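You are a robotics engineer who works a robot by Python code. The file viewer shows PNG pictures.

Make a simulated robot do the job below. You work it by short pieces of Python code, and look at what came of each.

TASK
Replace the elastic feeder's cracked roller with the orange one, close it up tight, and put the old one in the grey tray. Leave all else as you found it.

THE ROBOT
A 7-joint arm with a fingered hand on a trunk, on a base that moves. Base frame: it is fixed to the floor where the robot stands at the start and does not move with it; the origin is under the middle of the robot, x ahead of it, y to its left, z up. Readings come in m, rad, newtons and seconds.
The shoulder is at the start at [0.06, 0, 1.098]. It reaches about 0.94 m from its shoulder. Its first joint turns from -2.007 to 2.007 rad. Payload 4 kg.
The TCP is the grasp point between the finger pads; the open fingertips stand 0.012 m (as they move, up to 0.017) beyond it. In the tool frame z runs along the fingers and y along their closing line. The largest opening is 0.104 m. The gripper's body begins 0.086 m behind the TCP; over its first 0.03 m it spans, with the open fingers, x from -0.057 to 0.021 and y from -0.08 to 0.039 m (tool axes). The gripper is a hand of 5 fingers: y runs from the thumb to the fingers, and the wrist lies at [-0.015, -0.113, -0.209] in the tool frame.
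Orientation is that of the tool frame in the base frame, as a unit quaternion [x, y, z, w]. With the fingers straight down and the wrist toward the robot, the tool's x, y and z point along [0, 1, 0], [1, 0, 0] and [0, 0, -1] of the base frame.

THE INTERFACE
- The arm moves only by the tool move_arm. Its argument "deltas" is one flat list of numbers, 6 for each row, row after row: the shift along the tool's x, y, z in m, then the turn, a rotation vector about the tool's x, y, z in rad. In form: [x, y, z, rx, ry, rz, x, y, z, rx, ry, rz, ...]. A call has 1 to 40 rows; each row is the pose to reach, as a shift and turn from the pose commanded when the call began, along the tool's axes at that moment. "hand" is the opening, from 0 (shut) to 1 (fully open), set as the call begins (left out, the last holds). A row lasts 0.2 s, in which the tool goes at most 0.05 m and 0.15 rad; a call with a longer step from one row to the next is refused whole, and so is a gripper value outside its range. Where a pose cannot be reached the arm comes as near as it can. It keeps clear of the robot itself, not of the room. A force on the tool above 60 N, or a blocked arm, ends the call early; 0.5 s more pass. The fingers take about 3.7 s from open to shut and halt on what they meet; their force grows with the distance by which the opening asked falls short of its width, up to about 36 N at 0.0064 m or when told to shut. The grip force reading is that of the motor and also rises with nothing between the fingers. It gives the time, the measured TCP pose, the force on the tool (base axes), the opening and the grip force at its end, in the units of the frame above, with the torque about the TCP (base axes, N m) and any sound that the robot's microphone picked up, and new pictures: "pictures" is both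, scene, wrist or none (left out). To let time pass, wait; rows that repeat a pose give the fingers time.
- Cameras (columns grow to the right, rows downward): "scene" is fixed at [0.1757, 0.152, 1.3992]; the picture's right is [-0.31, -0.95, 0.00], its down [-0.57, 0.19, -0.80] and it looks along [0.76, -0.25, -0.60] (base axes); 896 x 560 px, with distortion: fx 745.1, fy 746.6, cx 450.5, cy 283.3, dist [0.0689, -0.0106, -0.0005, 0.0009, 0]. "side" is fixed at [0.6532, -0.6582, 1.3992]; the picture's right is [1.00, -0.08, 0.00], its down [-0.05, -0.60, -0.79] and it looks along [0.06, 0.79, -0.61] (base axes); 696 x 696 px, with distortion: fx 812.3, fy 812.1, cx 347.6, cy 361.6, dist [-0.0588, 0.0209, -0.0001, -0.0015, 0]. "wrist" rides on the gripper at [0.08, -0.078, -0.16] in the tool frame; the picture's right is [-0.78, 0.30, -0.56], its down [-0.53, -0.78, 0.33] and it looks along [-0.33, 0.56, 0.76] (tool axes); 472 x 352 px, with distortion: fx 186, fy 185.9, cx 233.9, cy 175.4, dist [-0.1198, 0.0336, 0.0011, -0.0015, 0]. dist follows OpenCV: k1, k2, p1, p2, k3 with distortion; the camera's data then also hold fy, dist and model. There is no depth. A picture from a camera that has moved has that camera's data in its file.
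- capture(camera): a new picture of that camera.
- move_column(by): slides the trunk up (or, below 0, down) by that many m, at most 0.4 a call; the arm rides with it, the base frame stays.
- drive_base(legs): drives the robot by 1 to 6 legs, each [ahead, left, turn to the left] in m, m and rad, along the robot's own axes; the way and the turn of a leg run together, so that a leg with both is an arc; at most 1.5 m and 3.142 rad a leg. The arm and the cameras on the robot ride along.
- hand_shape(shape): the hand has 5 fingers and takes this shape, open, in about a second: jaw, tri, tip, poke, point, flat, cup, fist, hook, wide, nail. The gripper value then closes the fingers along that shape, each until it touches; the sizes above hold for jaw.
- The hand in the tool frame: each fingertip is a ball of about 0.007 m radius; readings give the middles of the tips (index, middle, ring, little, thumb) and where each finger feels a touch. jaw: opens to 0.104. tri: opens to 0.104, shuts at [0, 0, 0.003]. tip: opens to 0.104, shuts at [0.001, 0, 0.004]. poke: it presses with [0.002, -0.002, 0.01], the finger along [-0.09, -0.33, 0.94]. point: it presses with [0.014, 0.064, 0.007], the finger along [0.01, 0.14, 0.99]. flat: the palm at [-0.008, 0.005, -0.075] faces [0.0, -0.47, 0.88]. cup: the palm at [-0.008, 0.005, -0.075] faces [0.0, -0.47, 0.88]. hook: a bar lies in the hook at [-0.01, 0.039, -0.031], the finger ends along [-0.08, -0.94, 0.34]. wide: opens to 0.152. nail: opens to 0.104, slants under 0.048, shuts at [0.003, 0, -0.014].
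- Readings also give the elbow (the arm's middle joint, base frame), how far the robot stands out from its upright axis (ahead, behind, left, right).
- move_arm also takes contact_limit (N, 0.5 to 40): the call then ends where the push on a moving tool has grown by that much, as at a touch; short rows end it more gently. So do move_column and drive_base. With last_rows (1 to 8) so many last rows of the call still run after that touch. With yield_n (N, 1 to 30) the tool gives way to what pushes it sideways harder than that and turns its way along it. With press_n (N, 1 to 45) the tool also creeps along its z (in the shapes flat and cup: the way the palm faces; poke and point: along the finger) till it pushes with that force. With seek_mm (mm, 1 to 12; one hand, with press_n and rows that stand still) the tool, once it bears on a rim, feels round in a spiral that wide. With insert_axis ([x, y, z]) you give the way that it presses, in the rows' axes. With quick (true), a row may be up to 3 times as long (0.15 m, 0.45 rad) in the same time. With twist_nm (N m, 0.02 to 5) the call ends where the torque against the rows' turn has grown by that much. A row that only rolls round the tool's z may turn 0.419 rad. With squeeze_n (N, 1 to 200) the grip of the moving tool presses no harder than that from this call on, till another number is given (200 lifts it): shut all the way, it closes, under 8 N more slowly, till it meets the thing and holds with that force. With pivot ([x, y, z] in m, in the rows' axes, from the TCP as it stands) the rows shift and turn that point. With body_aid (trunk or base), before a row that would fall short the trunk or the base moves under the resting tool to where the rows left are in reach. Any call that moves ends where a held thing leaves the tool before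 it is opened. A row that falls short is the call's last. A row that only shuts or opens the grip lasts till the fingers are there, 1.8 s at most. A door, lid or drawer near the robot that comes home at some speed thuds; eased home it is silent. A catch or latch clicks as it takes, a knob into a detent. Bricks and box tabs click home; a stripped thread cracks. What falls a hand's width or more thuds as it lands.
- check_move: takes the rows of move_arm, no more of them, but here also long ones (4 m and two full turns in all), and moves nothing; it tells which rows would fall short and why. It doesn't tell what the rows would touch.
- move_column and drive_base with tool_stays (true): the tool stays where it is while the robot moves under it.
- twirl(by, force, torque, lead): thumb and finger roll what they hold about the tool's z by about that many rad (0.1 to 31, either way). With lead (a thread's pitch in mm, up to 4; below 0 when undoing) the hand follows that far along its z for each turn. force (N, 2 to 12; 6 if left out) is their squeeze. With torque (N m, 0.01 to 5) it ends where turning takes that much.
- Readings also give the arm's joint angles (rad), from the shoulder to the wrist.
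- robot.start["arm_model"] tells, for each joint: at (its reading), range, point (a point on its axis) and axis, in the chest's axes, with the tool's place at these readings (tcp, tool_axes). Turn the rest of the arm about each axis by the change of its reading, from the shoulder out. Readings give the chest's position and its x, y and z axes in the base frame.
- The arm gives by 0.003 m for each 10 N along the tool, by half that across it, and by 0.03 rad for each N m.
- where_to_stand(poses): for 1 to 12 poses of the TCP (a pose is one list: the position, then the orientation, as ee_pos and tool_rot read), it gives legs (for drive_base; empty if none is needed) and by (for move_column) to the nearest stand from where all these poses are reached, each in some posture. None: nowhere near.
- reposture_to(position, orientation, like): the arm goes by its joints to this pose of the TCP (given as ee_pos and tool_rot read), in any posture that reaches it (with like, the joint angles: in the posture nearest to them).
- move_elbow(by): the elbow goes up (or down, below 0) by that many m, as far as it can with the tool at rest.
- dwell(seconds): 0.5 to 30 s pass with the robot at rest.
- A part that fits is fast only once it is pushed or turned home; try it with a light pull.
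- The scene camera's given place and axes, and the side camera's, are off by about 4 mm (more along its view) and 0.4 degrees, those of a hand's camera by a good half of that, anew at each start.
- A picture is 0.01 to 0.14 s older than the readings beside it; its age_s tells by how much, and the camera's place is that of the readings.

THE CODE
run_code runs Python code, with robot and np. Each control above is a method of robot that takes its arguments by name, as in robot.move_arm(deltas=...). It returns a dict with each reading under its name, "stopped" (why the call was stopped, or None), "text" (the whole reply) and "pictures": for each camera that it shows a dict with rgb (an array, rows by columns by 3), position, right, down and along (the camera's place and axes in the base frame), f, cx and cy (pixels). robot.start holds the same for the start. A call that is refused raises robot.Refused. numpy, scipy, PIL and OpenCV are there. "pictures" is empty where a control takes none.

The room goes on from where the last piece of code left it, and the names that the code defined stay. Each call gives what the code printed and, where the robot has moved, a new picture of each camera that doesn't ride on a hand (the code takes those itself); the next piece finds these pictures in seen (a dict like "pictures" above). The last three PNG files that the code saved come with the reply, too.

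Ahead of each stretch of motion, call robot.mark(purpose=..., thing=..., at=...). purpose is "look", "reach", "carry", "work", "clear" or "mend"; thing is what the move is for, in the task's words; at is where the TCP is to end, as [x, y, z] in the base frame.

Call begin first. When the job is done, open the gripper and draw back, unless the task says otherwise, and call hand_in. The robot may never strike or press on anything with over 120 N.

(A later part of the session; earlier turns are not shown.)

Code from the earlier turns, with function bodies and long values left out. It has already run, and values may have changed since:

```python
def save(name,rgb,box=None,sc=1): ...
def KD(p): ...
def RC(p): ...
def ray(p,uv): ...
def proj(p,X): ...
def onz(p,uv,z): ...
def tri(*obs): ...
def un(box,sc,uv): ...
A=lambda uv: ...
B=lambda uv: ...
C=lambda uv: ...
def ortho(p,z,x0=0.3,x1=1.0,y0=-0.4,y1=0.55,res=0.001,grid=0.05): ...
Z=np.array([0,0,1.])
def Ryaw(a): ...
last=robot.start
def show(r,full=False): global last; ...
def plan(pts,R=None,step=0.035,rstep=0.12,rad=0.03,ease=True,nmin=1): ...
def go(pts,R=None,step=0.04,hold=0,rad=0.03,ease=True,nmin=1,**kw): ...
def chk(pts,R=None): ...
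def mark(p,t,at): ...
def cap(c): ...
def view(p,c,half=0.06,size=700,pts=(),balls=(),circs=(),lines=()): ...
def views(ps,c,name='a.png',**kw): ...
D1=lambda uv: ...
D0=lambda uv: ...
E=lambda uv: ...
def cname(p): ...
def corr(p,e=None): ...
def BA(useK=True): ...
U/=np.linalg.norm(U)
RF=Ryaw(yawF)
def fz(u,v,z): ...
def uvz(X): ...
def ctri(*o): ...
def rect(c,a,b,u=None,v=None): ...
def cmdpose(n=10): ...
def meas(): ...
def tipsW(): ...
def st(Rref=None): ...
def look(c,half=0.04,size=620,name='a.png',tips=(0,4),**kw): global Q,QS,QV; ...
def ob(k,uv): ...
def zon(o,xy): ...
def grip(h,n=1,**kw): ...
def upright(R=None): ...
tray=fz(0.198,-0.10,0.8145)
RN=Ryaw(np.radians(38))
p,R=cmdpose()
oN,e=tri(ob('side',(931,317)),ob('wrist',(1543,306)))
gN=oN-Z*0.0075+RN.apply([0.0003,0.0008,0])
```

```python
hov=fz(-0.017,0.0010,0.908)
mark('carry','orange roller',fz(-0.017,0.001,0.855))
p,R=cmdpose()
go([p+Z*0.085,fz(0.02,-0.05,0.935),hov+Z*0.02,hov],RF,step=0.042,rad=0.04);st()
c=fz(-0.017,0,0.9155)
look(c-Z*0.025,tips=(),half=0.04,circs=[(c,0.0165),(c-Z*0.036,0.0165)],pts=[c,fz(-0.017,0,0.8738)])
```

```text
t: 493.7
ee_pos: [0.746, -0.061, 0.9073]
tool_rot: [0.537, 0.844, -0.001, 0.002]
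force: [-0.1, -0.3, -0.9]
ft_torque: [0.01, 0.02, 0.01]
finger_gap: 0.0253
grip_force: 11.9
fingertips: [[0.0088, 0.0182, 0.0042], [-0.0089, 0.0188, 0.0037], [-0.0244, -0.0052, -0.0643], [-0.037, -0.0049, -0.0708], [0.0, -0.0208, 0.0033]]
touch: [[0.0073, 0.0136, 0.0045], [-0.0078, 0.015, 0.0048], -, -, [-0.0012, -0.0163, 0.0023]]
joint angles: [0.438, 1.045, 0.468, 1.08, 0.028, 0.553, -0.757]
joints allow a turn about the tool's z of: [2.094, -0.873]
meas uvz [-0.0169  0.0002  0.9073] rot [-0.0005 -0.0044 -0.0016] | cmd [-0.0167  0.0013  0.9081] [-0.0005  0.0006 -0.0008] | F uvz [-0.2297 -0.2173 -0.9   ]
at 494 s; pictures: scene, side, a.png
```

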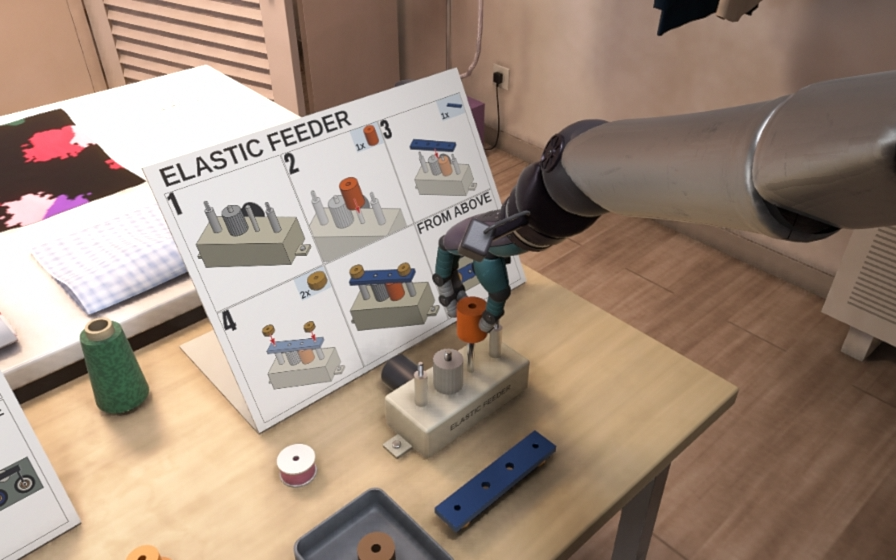

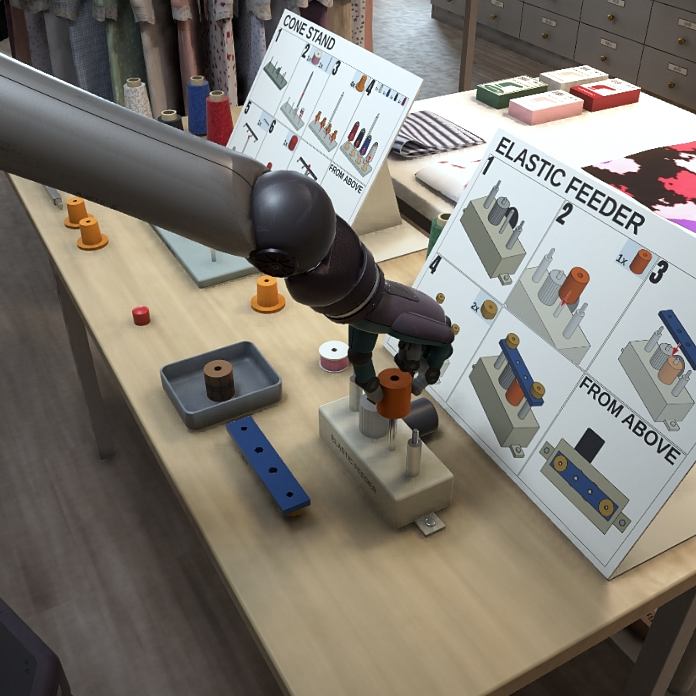

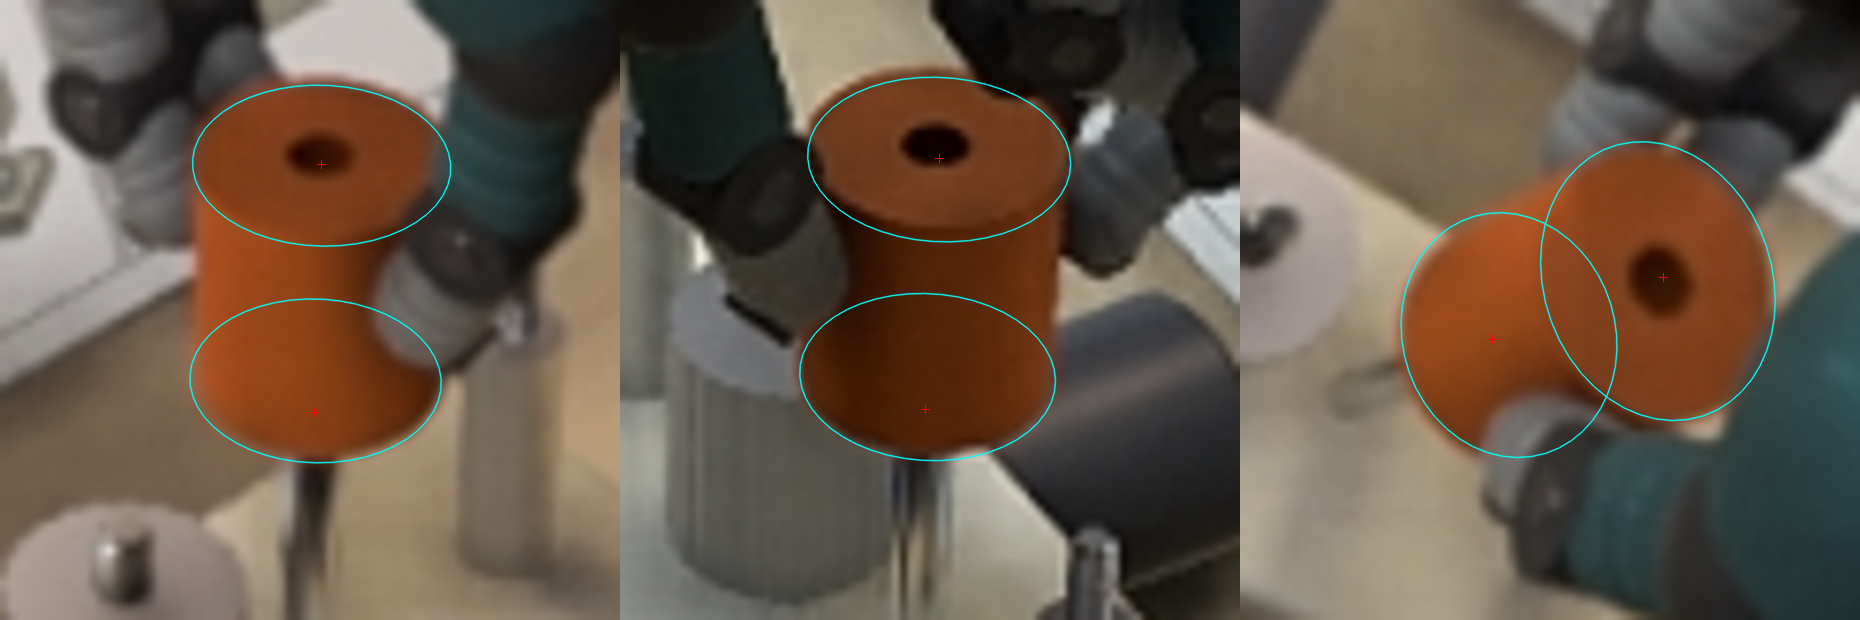

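```python
top=tri(ob('scene',(320,156)),ob('side',(936,145)))[0];print(uvz(top))
p,R=cmdpose()
d=fz(-0.017,0,top[2])-top
go([p+d*0.7-Z*0.004,p+d*0.7-Z*0.018],R,step=0.0025,ease=False,contact_limit=3.0);st()
c=fz(-0.017,0,0.899)
look(c-Z*0.02,tips=(),half=0.04,circs=[(c,0.0165),(c-Z*0.036,0.0165)],pts=[c])
```

```text
[-0.0165 -0.0002  0.9172]
t: 495.9
ee_pos: [0.7476, -0.0585, 0.8907]
tool_rot: [0.537, 0.844, -0.001, 0.002]
force: [0.1, 0.1, 0.2]
ft_torque: [0.01, 0.03, 0.05]
finger_gap: 0.0253
grip_force: 12.3
fingertips: [[0.0087, 0.0173, 0.0039], [-0.0089, 0.0188, 0.0037], [-0.0254, -0.0038, -0.0651], [-0.037, -0.0049, -0.0708], [-0.0012, -0.0219, 0.003]]
touch: [[0.0066, 0.0127, 0.0034], [-0.0077, 0.0144, 0.0039], -, -, [-0.0016, -0.0162, 0.0023]]
joint angles: [0.438, 1.075, 0.468, 1.082, 0.026, 0.525, -0.768]
joints allow a turn about the tool's z of: [2.094, -0.873]
meas uvz [-0.0153  0.0027  0.8907] rot [-0.0005 -0.0044 -0.0016] | cmd [-0.0167  0.0015  0.8898] [-0.0008  0.0023 -0.0007] | F uvz [0.0484 0.1329 0.2   ]
at 496 s; pictures: scene, side, a.png
```

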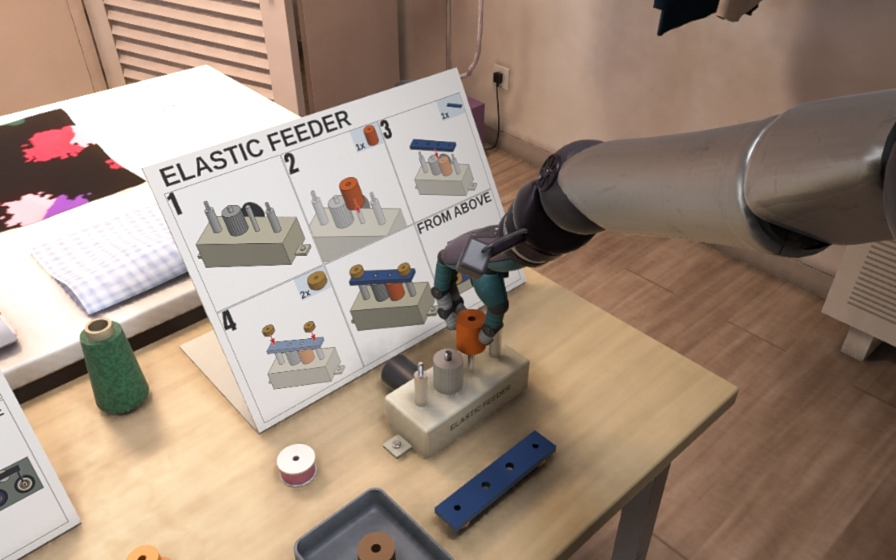

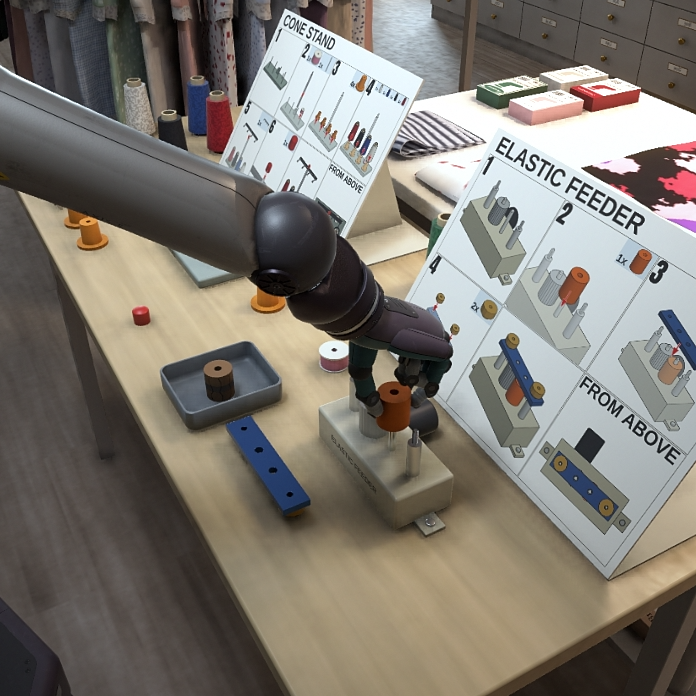

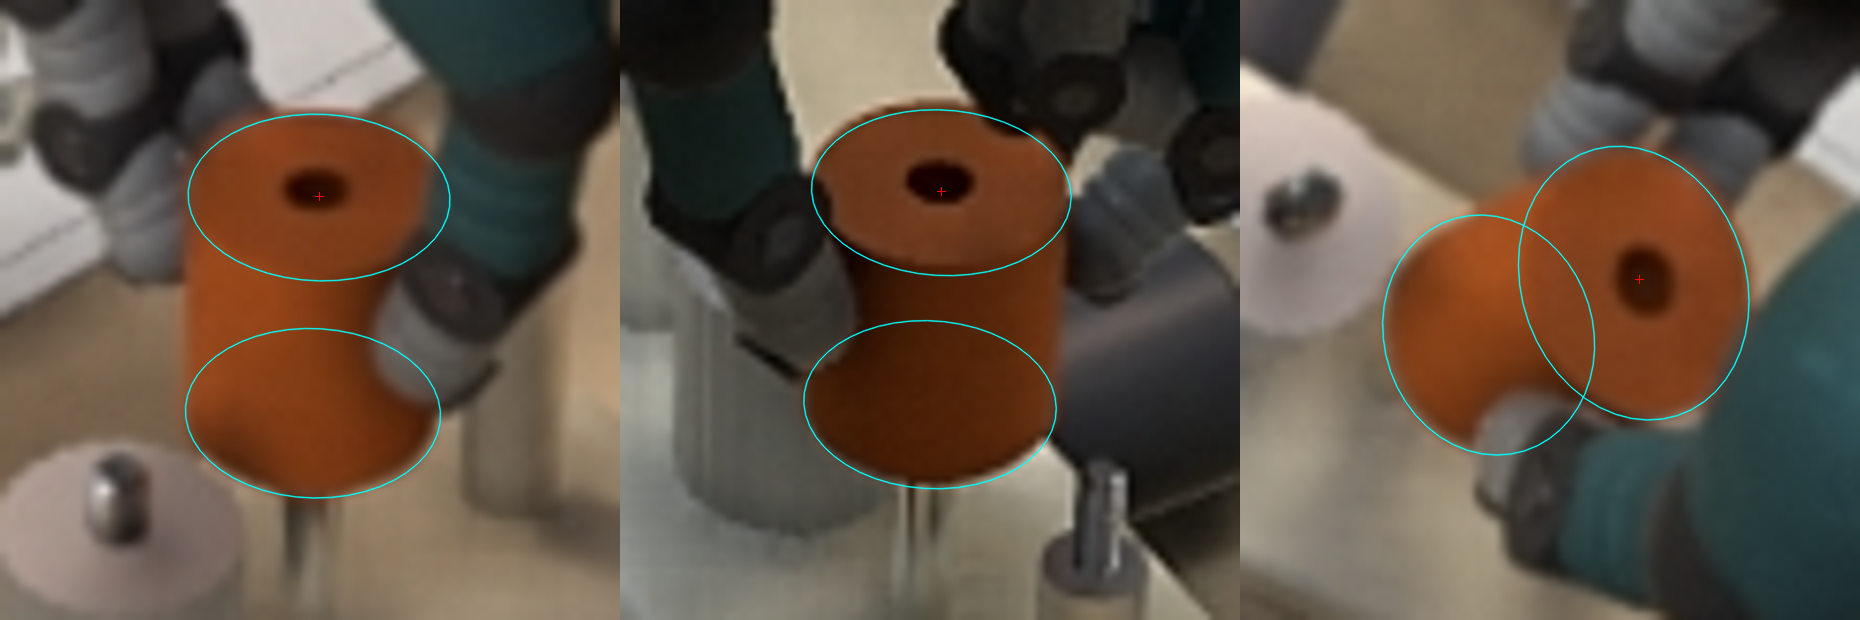

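```python
p,R=cmdpose()
go([p-U*0.0003-Z*0.039],R,step=0.0035,ease=False,contact_limit=4.0);st()
c=fz(-0.017,0,0.863)
look(c-Z*0.01,tips=(),half=0.04,circs=[(c,0.0165),(c-Z*0.036,0.0165)],pts=[c])
```

```text
t: 498.7
ee_pos: [0.7479, -0.0609, 0.8525]
tool_rot: [0.536, 0.844, -0.001, -0.001]
force: [1.9, -0.8, 2.8]
ft_torque: [-0.01, 0.0, 0.0]
finger_gap: 0.0248
grip_force: 12.1
fingertips: [[0.009, 0.0184, 0.0043], [-0.0089, 0.0188, 0.0037], [-0.0254, -0.0038, -0.0651], [-0.037, -0.0049, -0.0708], [0.0002, -0.0213, 0.004]]
touch: [[0.0065, 0.013, 0.0036], [-0.0084, 0.0139, 0.0039], -, -, [-0.0014, -0.0158, 0.0029]]
joint angles: [0.436, 1.143, 0.469, 1.068, 0.021, 0.483, -0.792]
joints allow a turn about the tool's z of: [2.094, -0.873]
meas uvz [-0.0176  0.002   0.8525] rot [ 0.0028  0.0006 -0.0033] | cmd [-0.017   0.0012  0.8511] [ 0.0016  0.0024 -0.0013] | F uvz [-1.5274  1.3846  2.8   ]
at 499 s; pictures: scene, side, a.png
```

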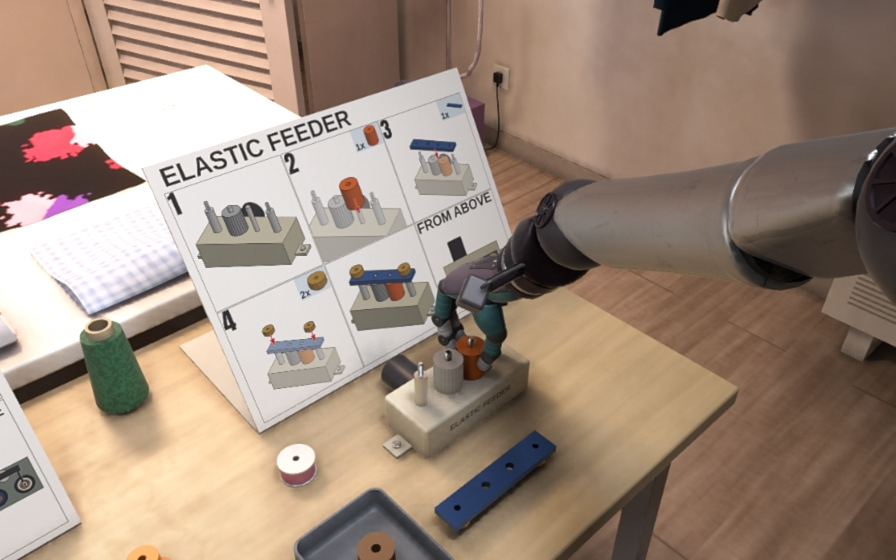

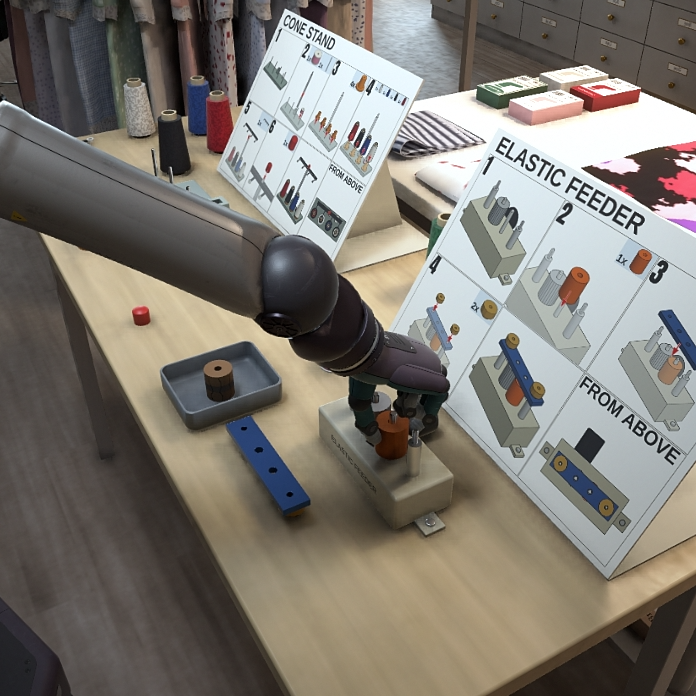

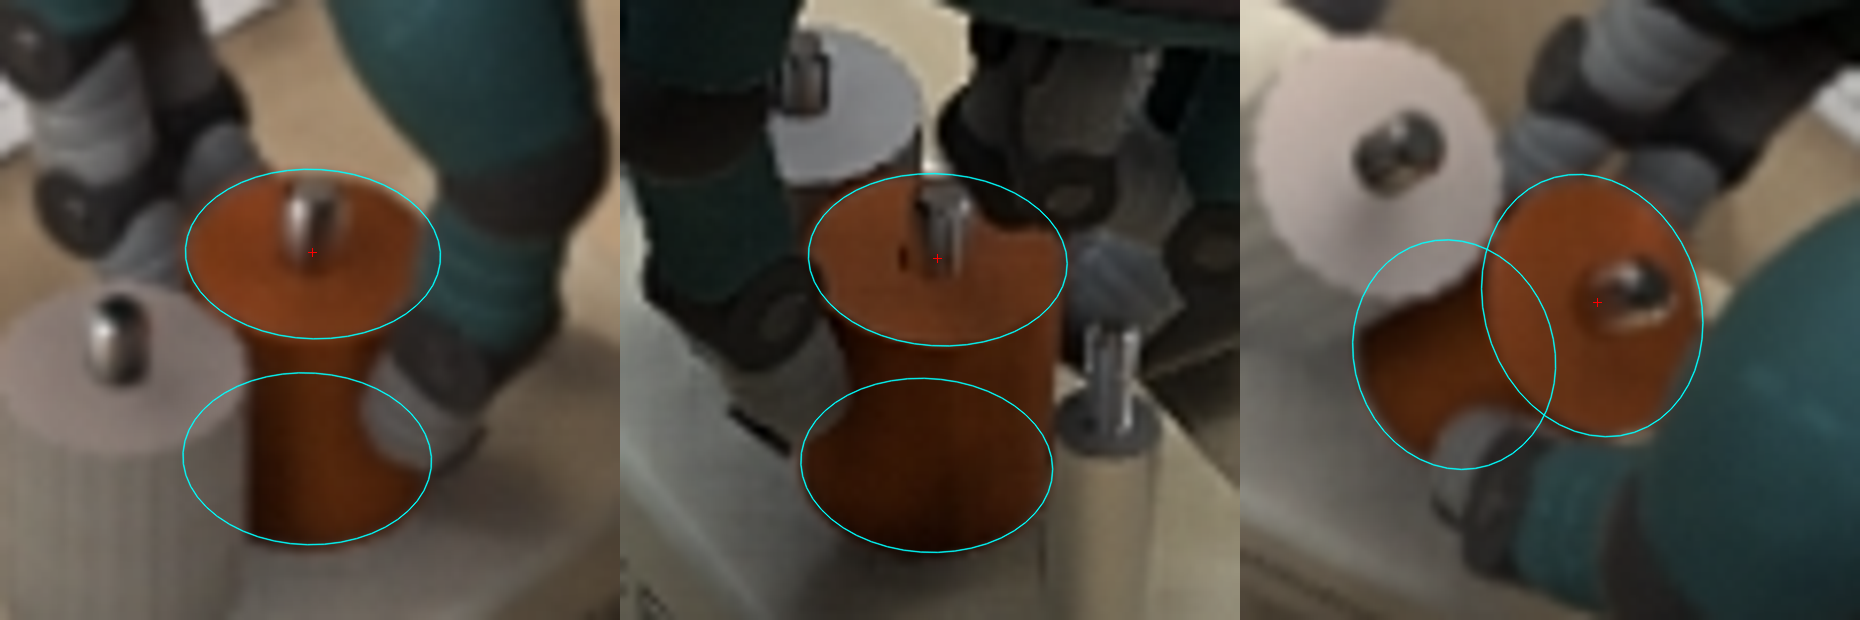

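```python
mark('clear','orange roller',fz(-0.017,0,0.905))
grip(0.46)
gP2=fz(0.0510,-0.1089,0.8036)
mark('reach','top plate of the elastic feeder',gP2)
p,R=cmdpose()
go([p+Z*0.062,fz(0.045,-0.105,0.895),gP2+Z*0.04,gP2],RF,step=0.035,rad=0.025);st()
Q6={k:corr(cap(k)) for k in ['scene','side']}
c=fz(-0.017,0,0.863)
views(list(Q6.values()),c,name='b.png',half=0.06,size=800,circs=[(c,0.0165)])
look(gP2,tips=(0,1,4),half=0.05)
```

```text
t: 500.4
ee_pos: [0.7468, -0.0607, 0.8499]
tool_rot: [0.536, 0.844, -0.002, -0.003]
force: [-0.3, 0.1, 0.3]
mean force: [0.39, -0.22, 0.62]
ft_torque: [0.02, -0.02, 0.01]
finger_gap: 0.0479
grip_force: 0.1
fingertips: [[0.0088, 0.0308, 0.0036], [-0.0091, 0.0312, 0.0047], [-0.0253, -0.0056, -0.0565], [-0.0377, -0.0082, -0.0617], [-0.0001, -0.0319, 0.003]]
joint angles: [0.438, 1.147, 0.469, 1.068, 0.021, 0.483, -0.792]
joints allow a turn about the tool's z of: [2.094, -0.873]
t: 503.2
ee_pos: [0.6166, -0.0468, 0.8052]
tool_rot: [0.536, 0.844, -0.002, -0.003]
force: [0.4, -0.2, -0.5]
ft_torque: [-0.01, 0.01, -0.01]
finger_gap: 0.0481
grip_force: 0.1
fingertips: [[0.0088, 0.0308, 0.0036], [-0.0091, 0.0312, 0.0047], [-0.0254, -0.0071, -0.0547], [-0.0377, -0.0082, -0.0617], [-0.0001, -0.0319, 0.003]]
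joint angles: [0.635, 1.028, 0.562, 1.628, 0.019, 0.112, -0.885]
joints allow a turn about the tool's z of: [3.665, -2.793]
meas uvz [ 0.0506 -0.1111  0.8052] rot [ 0.0066  0.0029 -0.0033] | cmd [ 0.0512 -0.1091  0.804 ] [ 0.002   0.0012 -0.0002] | F uvz [-0.3502  0.2782 -0.5   ]
at 503 s; pictures: scene, side, b.png, a.png
```

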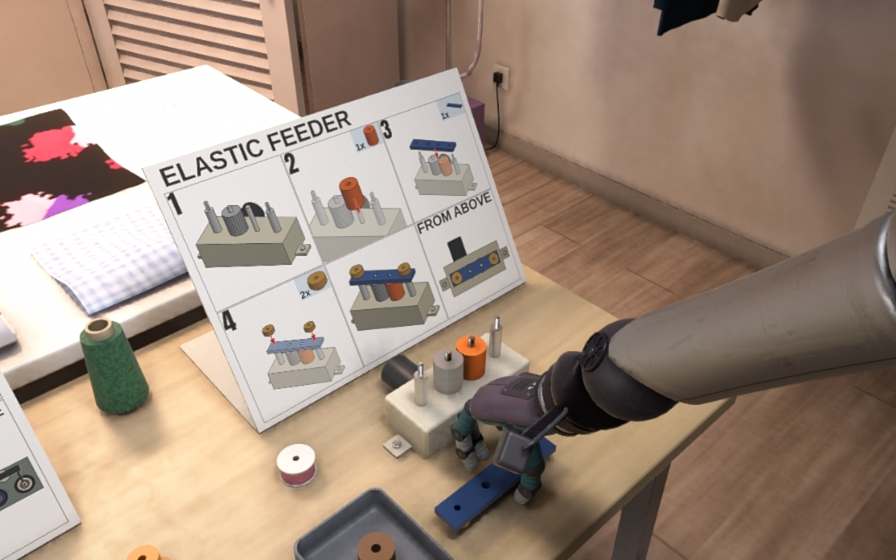

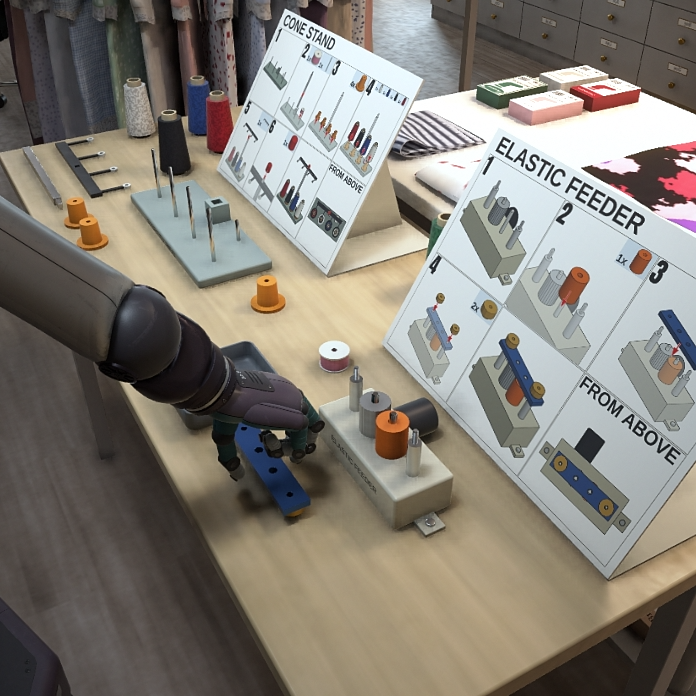

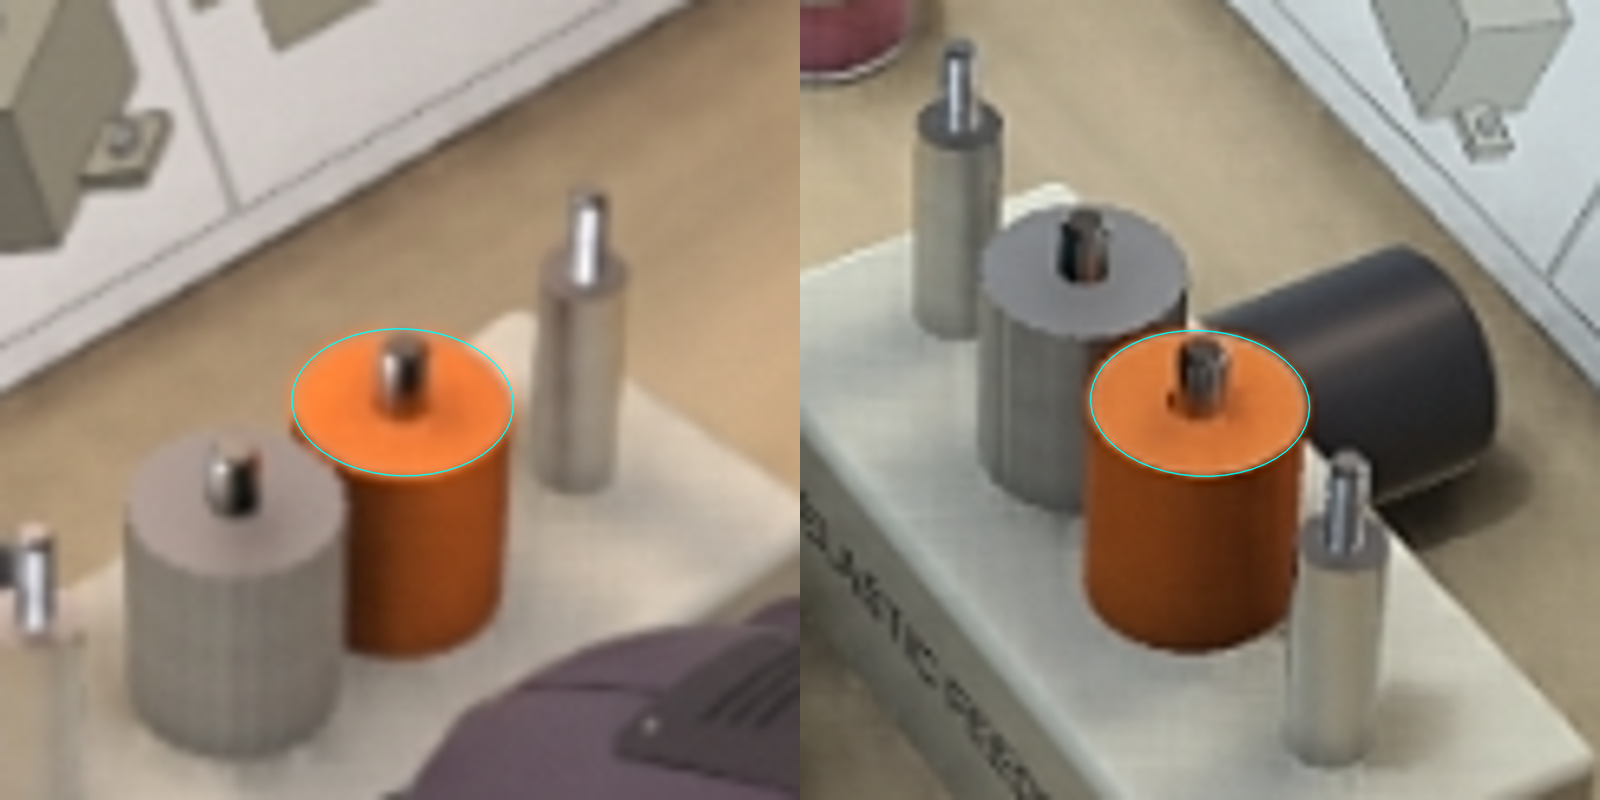

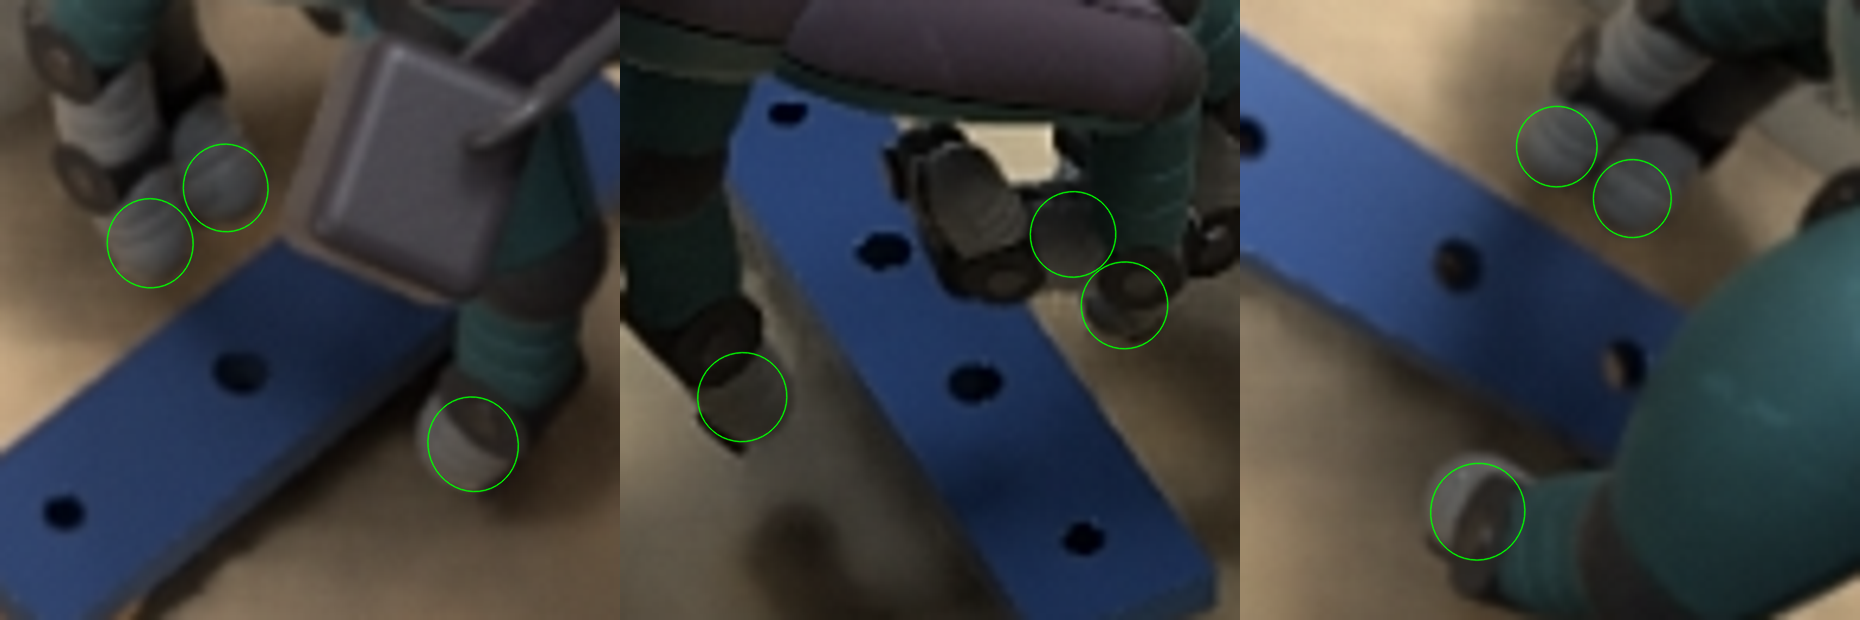

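```python
go([fz(0.0510,-0.1085,0.8027)],RF,nmin=2,hand=0.35)
grip(0.0,n=2,squeeze_n=12);st()
look(gP2,tips=(0,1,4),half=0.075,name='b.png')
assert 0.02<last['finger_gap']<0.032
mark('carry','top plate of the elastic feeder',fz(0,0.001,0.8738))
hovP=fz(-0.0003,0.0012,0.8935)
p,R=cmdpose()
go([p+Z*0.085,fz(0.005,-0.03,0.915),hovP+Z*0.015,hovP],RF,step=0.03,rad=0.03);st()
def platepts(z): return [fz(u,0,z) for u in (0.0557,0.017,-0.017,-0.0557)]
look(fz(0,0,0.89),tips=(),half=0.075,pts=platepts(0.894),lines=[rect(fz(0,0,0.894),0.071,0.015)])
```

```text
t: 504.5
ee_pos: [0.6184, -0.0458, 0.8045]
tool_rot: [0.536, 0.844, -0.002, -0.003]
force: [0.1, 0.6, -0.4]
ft_torque: [0.01, 0.02, 0.01]
finger_gap: 0.0351
grip_force: 0.1
fingertips: [[0.0089, 0.0249, 0.0041], [-0.0088, 0.0248, 0.0039], [-0.0249, -0.0062, -0.056], [-0.0361, -0.0078, -0.0626], [0.0003, -0.0259, 0.0032]]
joint angles: [0.634, 1.031, 0.562, 1.628, 0.017, 0.11, -0.885]
joints allow a turn about the tool's z of: [3.665, -2.793]
t: 506.2
ee_pos: [0.6185, -0.0455, 0.804]
tool_rot: [0.536, 0.844, -0.002, -0.003]
force: [0.5, 0.1, 0.4]
mean force: [0.03, -0.09, 0.19]
ft_torque: [0.01, 0.02, -0.01]
finger_gap: 0.024
grip_force: 12.1
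fingertips: [[0.0091, 0.0188, 0.004], [-0.0089, 0.0207, 0.0038], [-0.0254, -0.0057, -0.0643], [-0.0356, -0.0063, -0.0683], [-0.0001, -0.0214, 0.0024]]
touch: [[0.009, 0.0138, 0.0037], [-0.0092, 0.0148, 0.0046], -, -, [0.0004, -0.0149, 0.0026]]
joint angles: [0.632, 1.031, 0.562, 1.628, 0.017, 0.108, -0.885]
joints allow a turn about the tool's z of: [3.665, -2.793]
meas uvz [ 0.051  -0.1088  0.804 ] rot [ 0.0066  0.0029 -0.0033] | cmd [ 0.0507 -0.1087  0.8024] [-0.0014  0.0004 -0.0003] | F uvz [-0.1205  0.4955  0.4   ]
t: 508.7
ee_pos: [0.7402, -0.0444, 0.8923]
tool_rot: [0.536, 0.844, -0.002, -0.003]
force: [-0.1, -0.4, -0.9]
ft_torque: [-0.01, -0.01, 0.0]
finger_gap: 0.024
grip_force: 11.8
fingertips: [[0.0091, 0.0188, 0.004], [-0.0089, 0.0207, 0.0038], [-0.0242, -0.0048, -0.0656], [-0.0369, -0.0061, -0.07], [-0.0001, -0.0214, 0.0024]]
touch: [[0.0091, 0.014, 0.0035], [-0.0092, 0.015, 0.003], -, -, [-0.0002, -0.015, 0.0025]]
joint angles: [0.422, 1.049, 0.466, 1.124, 0.017, 0.51, -0.733]
joints allow a turn about the tool's z of: [2.269, -0.873]
meas uvz [0.0006 0.002  0.8923] rot [ 0.0066  0.0029 -0.0033] | cmd [-0.0005  0.0015  0.8933] [ 0.0044  0.0003 -0.0001] | F uvz [-0.3204 -0.2595 -0.9   ]
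at 509 s; pictures: scene, side, b.png, a.png
```

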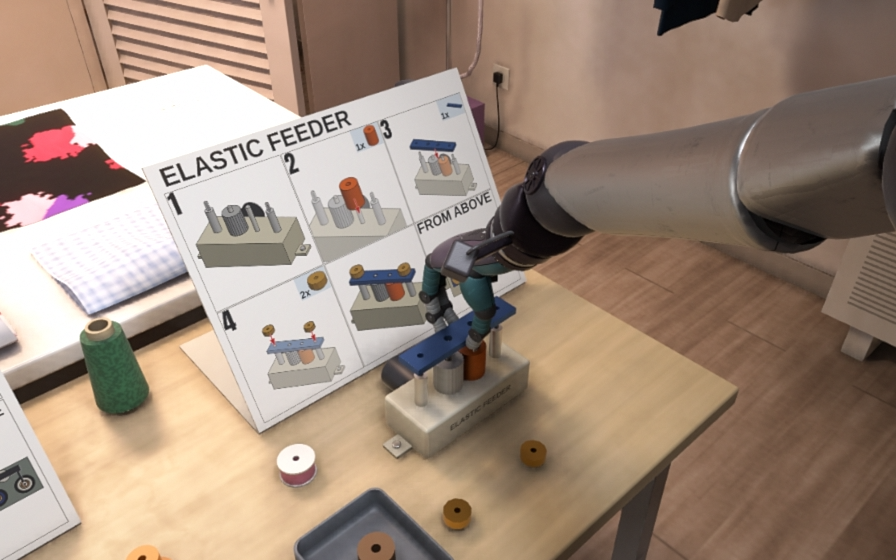

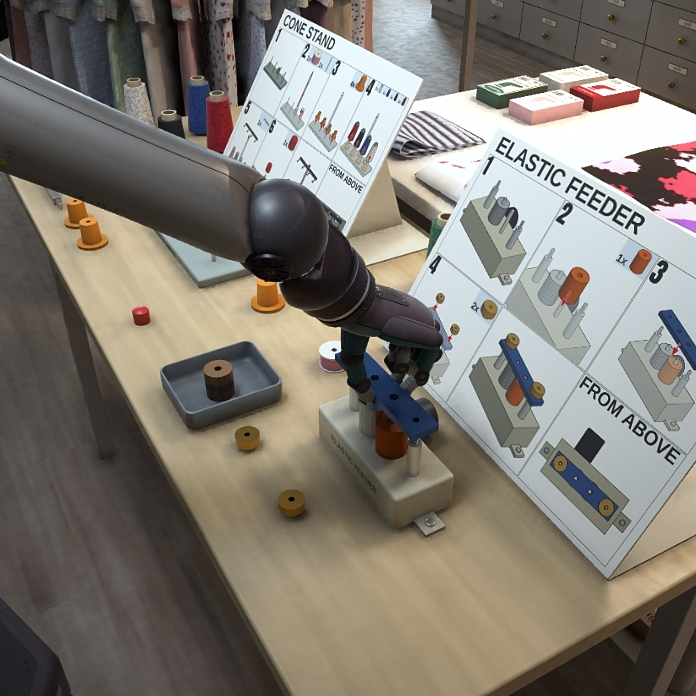

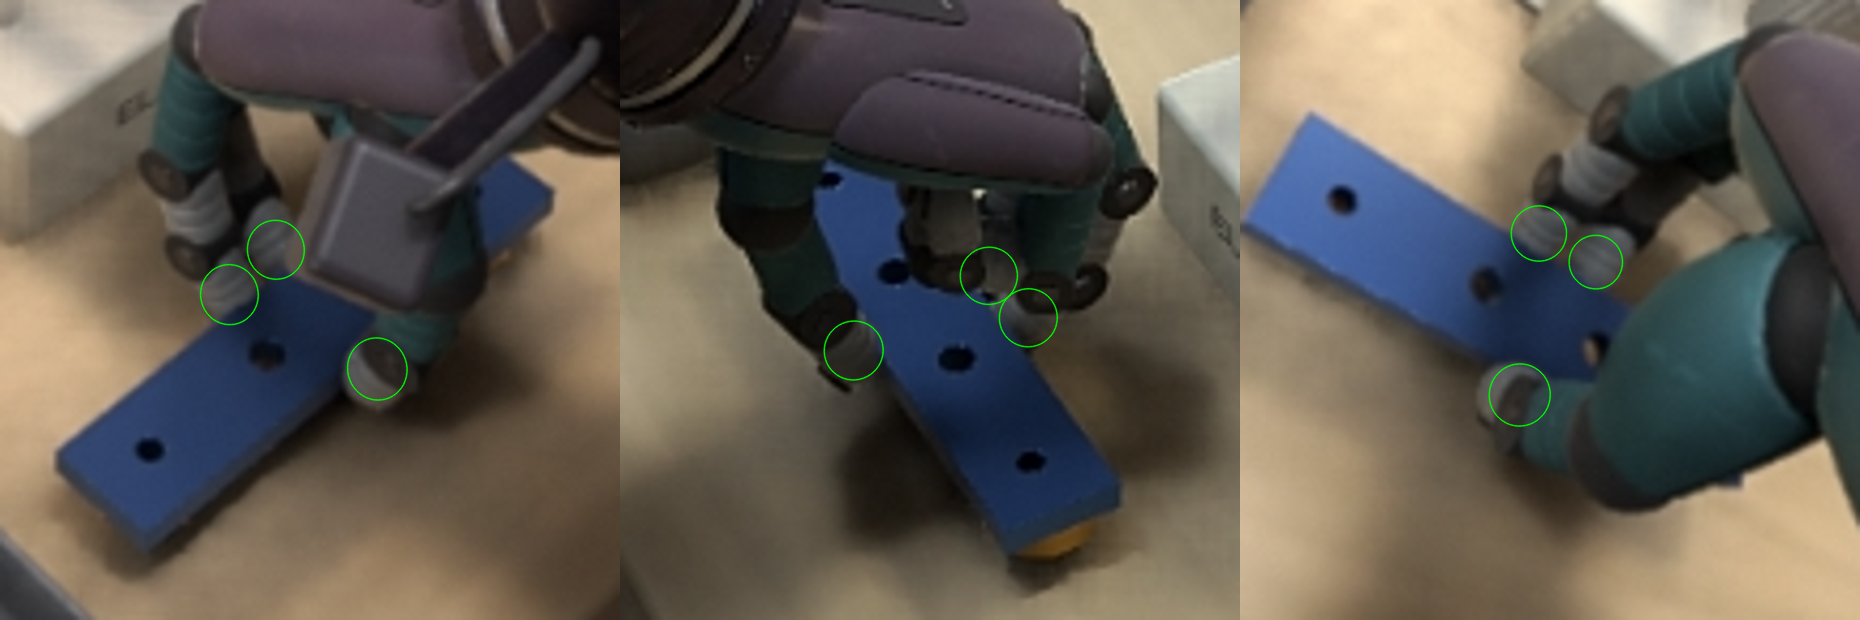

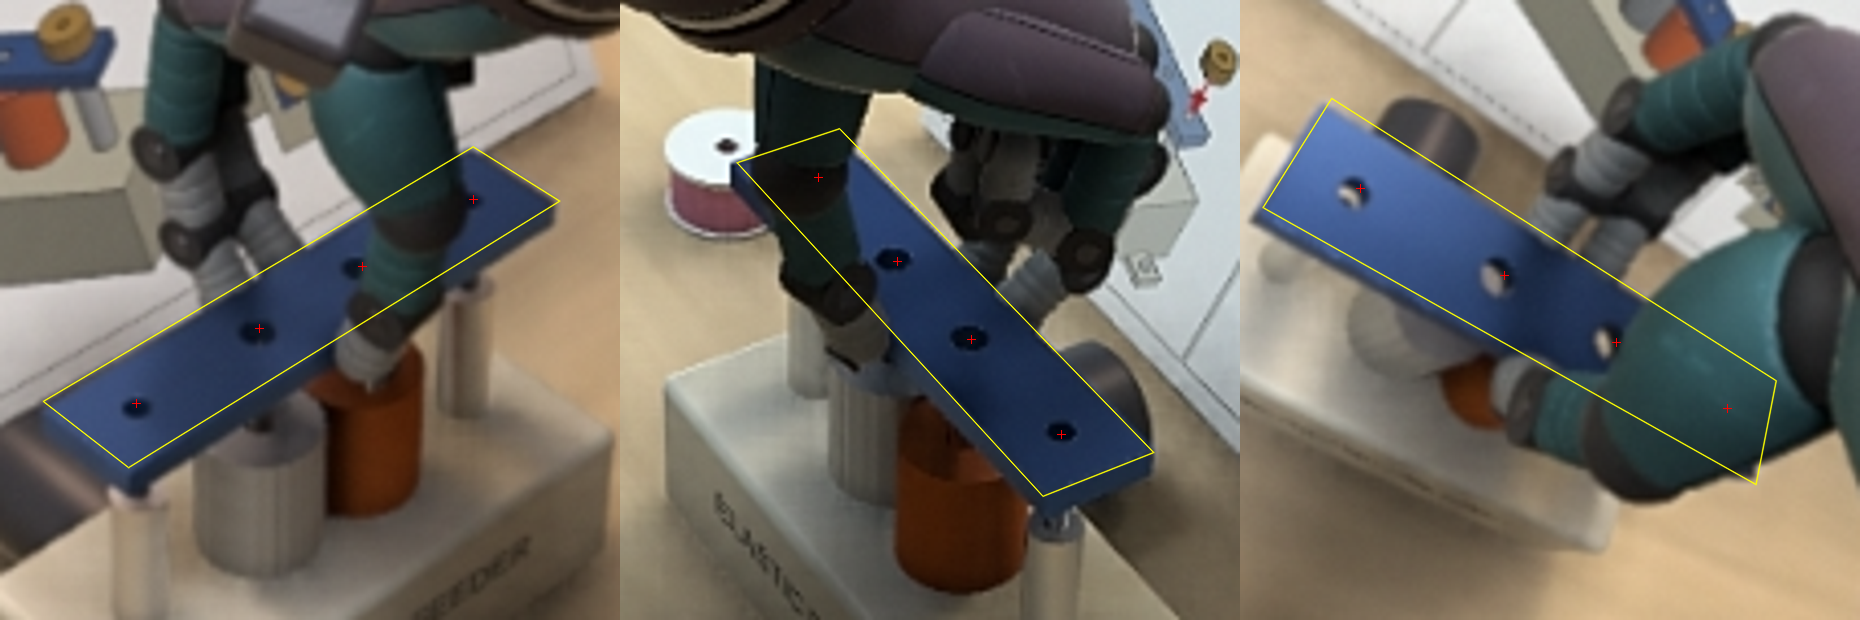

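```python
def blob(p,X,rad=0.0045,it=4):
    uv=proj(p,X)[0]; d=(X-p['position'])@p['along']; r=rad*p['f']/d+2.0
    g=p['rgb'].astype(float).max(2)
    for _ in range(it):
        yy,xx=np.mgrid[int(uv[1])-12:int(uv[1])+13,int(uv[0])-12:int(uv[0])+13]
        rr=np.hypot(xx-uv[0],(yy-uv[1])/0.8); v=g[yy,xx]
        bg=np.median(v[(rr>r-0.7)&(rr<r+1.2)]); lo=np.percentile(v[rr<r],10)
        w=np.clip((bg-v)/(bg-lo)*1.4-0.2,0,1)*(rr<r)
        uv=np.array([(w*xx).sum(),(w*yy).sum()])/w.sum()
    return uv
pp=platepts(0.894)
for k,ids in(('scene',(0,1)),('side',(1,2,3))):
    for i in ids:
        b=blob(Q[k],pp[i],0.0045 if i in(1,2) else 0.0035);print(k,i,b,b-proj(Q[k],pp[i])[0],uvz(onz(Q[k],b,0.894)))
va=views([Q['scene']],fz(0,0,0.89),name='a.png',half=0.068,size=1300,pts=pp)
vb=views([Q['side']],fz(0,0,0.89),name='b.png',half=0.06,size=1200,pts=pp)
print(va,vb)
```

```text
scene 0 [420.4328 355.0438] [0.744  1.1461] [ 0.0563 -0.0019  0.894 ]
scene 1 [446.9388 336.9907] [-0.9849  0.1829] [0.018  0.0004 0.894 ]
side 1 [373.3776 377.8766] [-2.2615  0.3103] [ 0.0177 -0.0022  0.894 ]
side 2 [393.2807 396.4841] [-0.5026 -0.3109] [-0.0164 -0.0002  0.894 ]
side 3 [415.6441 419.3308] [-0.131  -0.7759] [-0.0547  0.0005  0.894 ]
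[((395, 268), 10.0)] [((323, 329), 9.836065573770492)]
at 509 s; pictures: a.png, b.png
```

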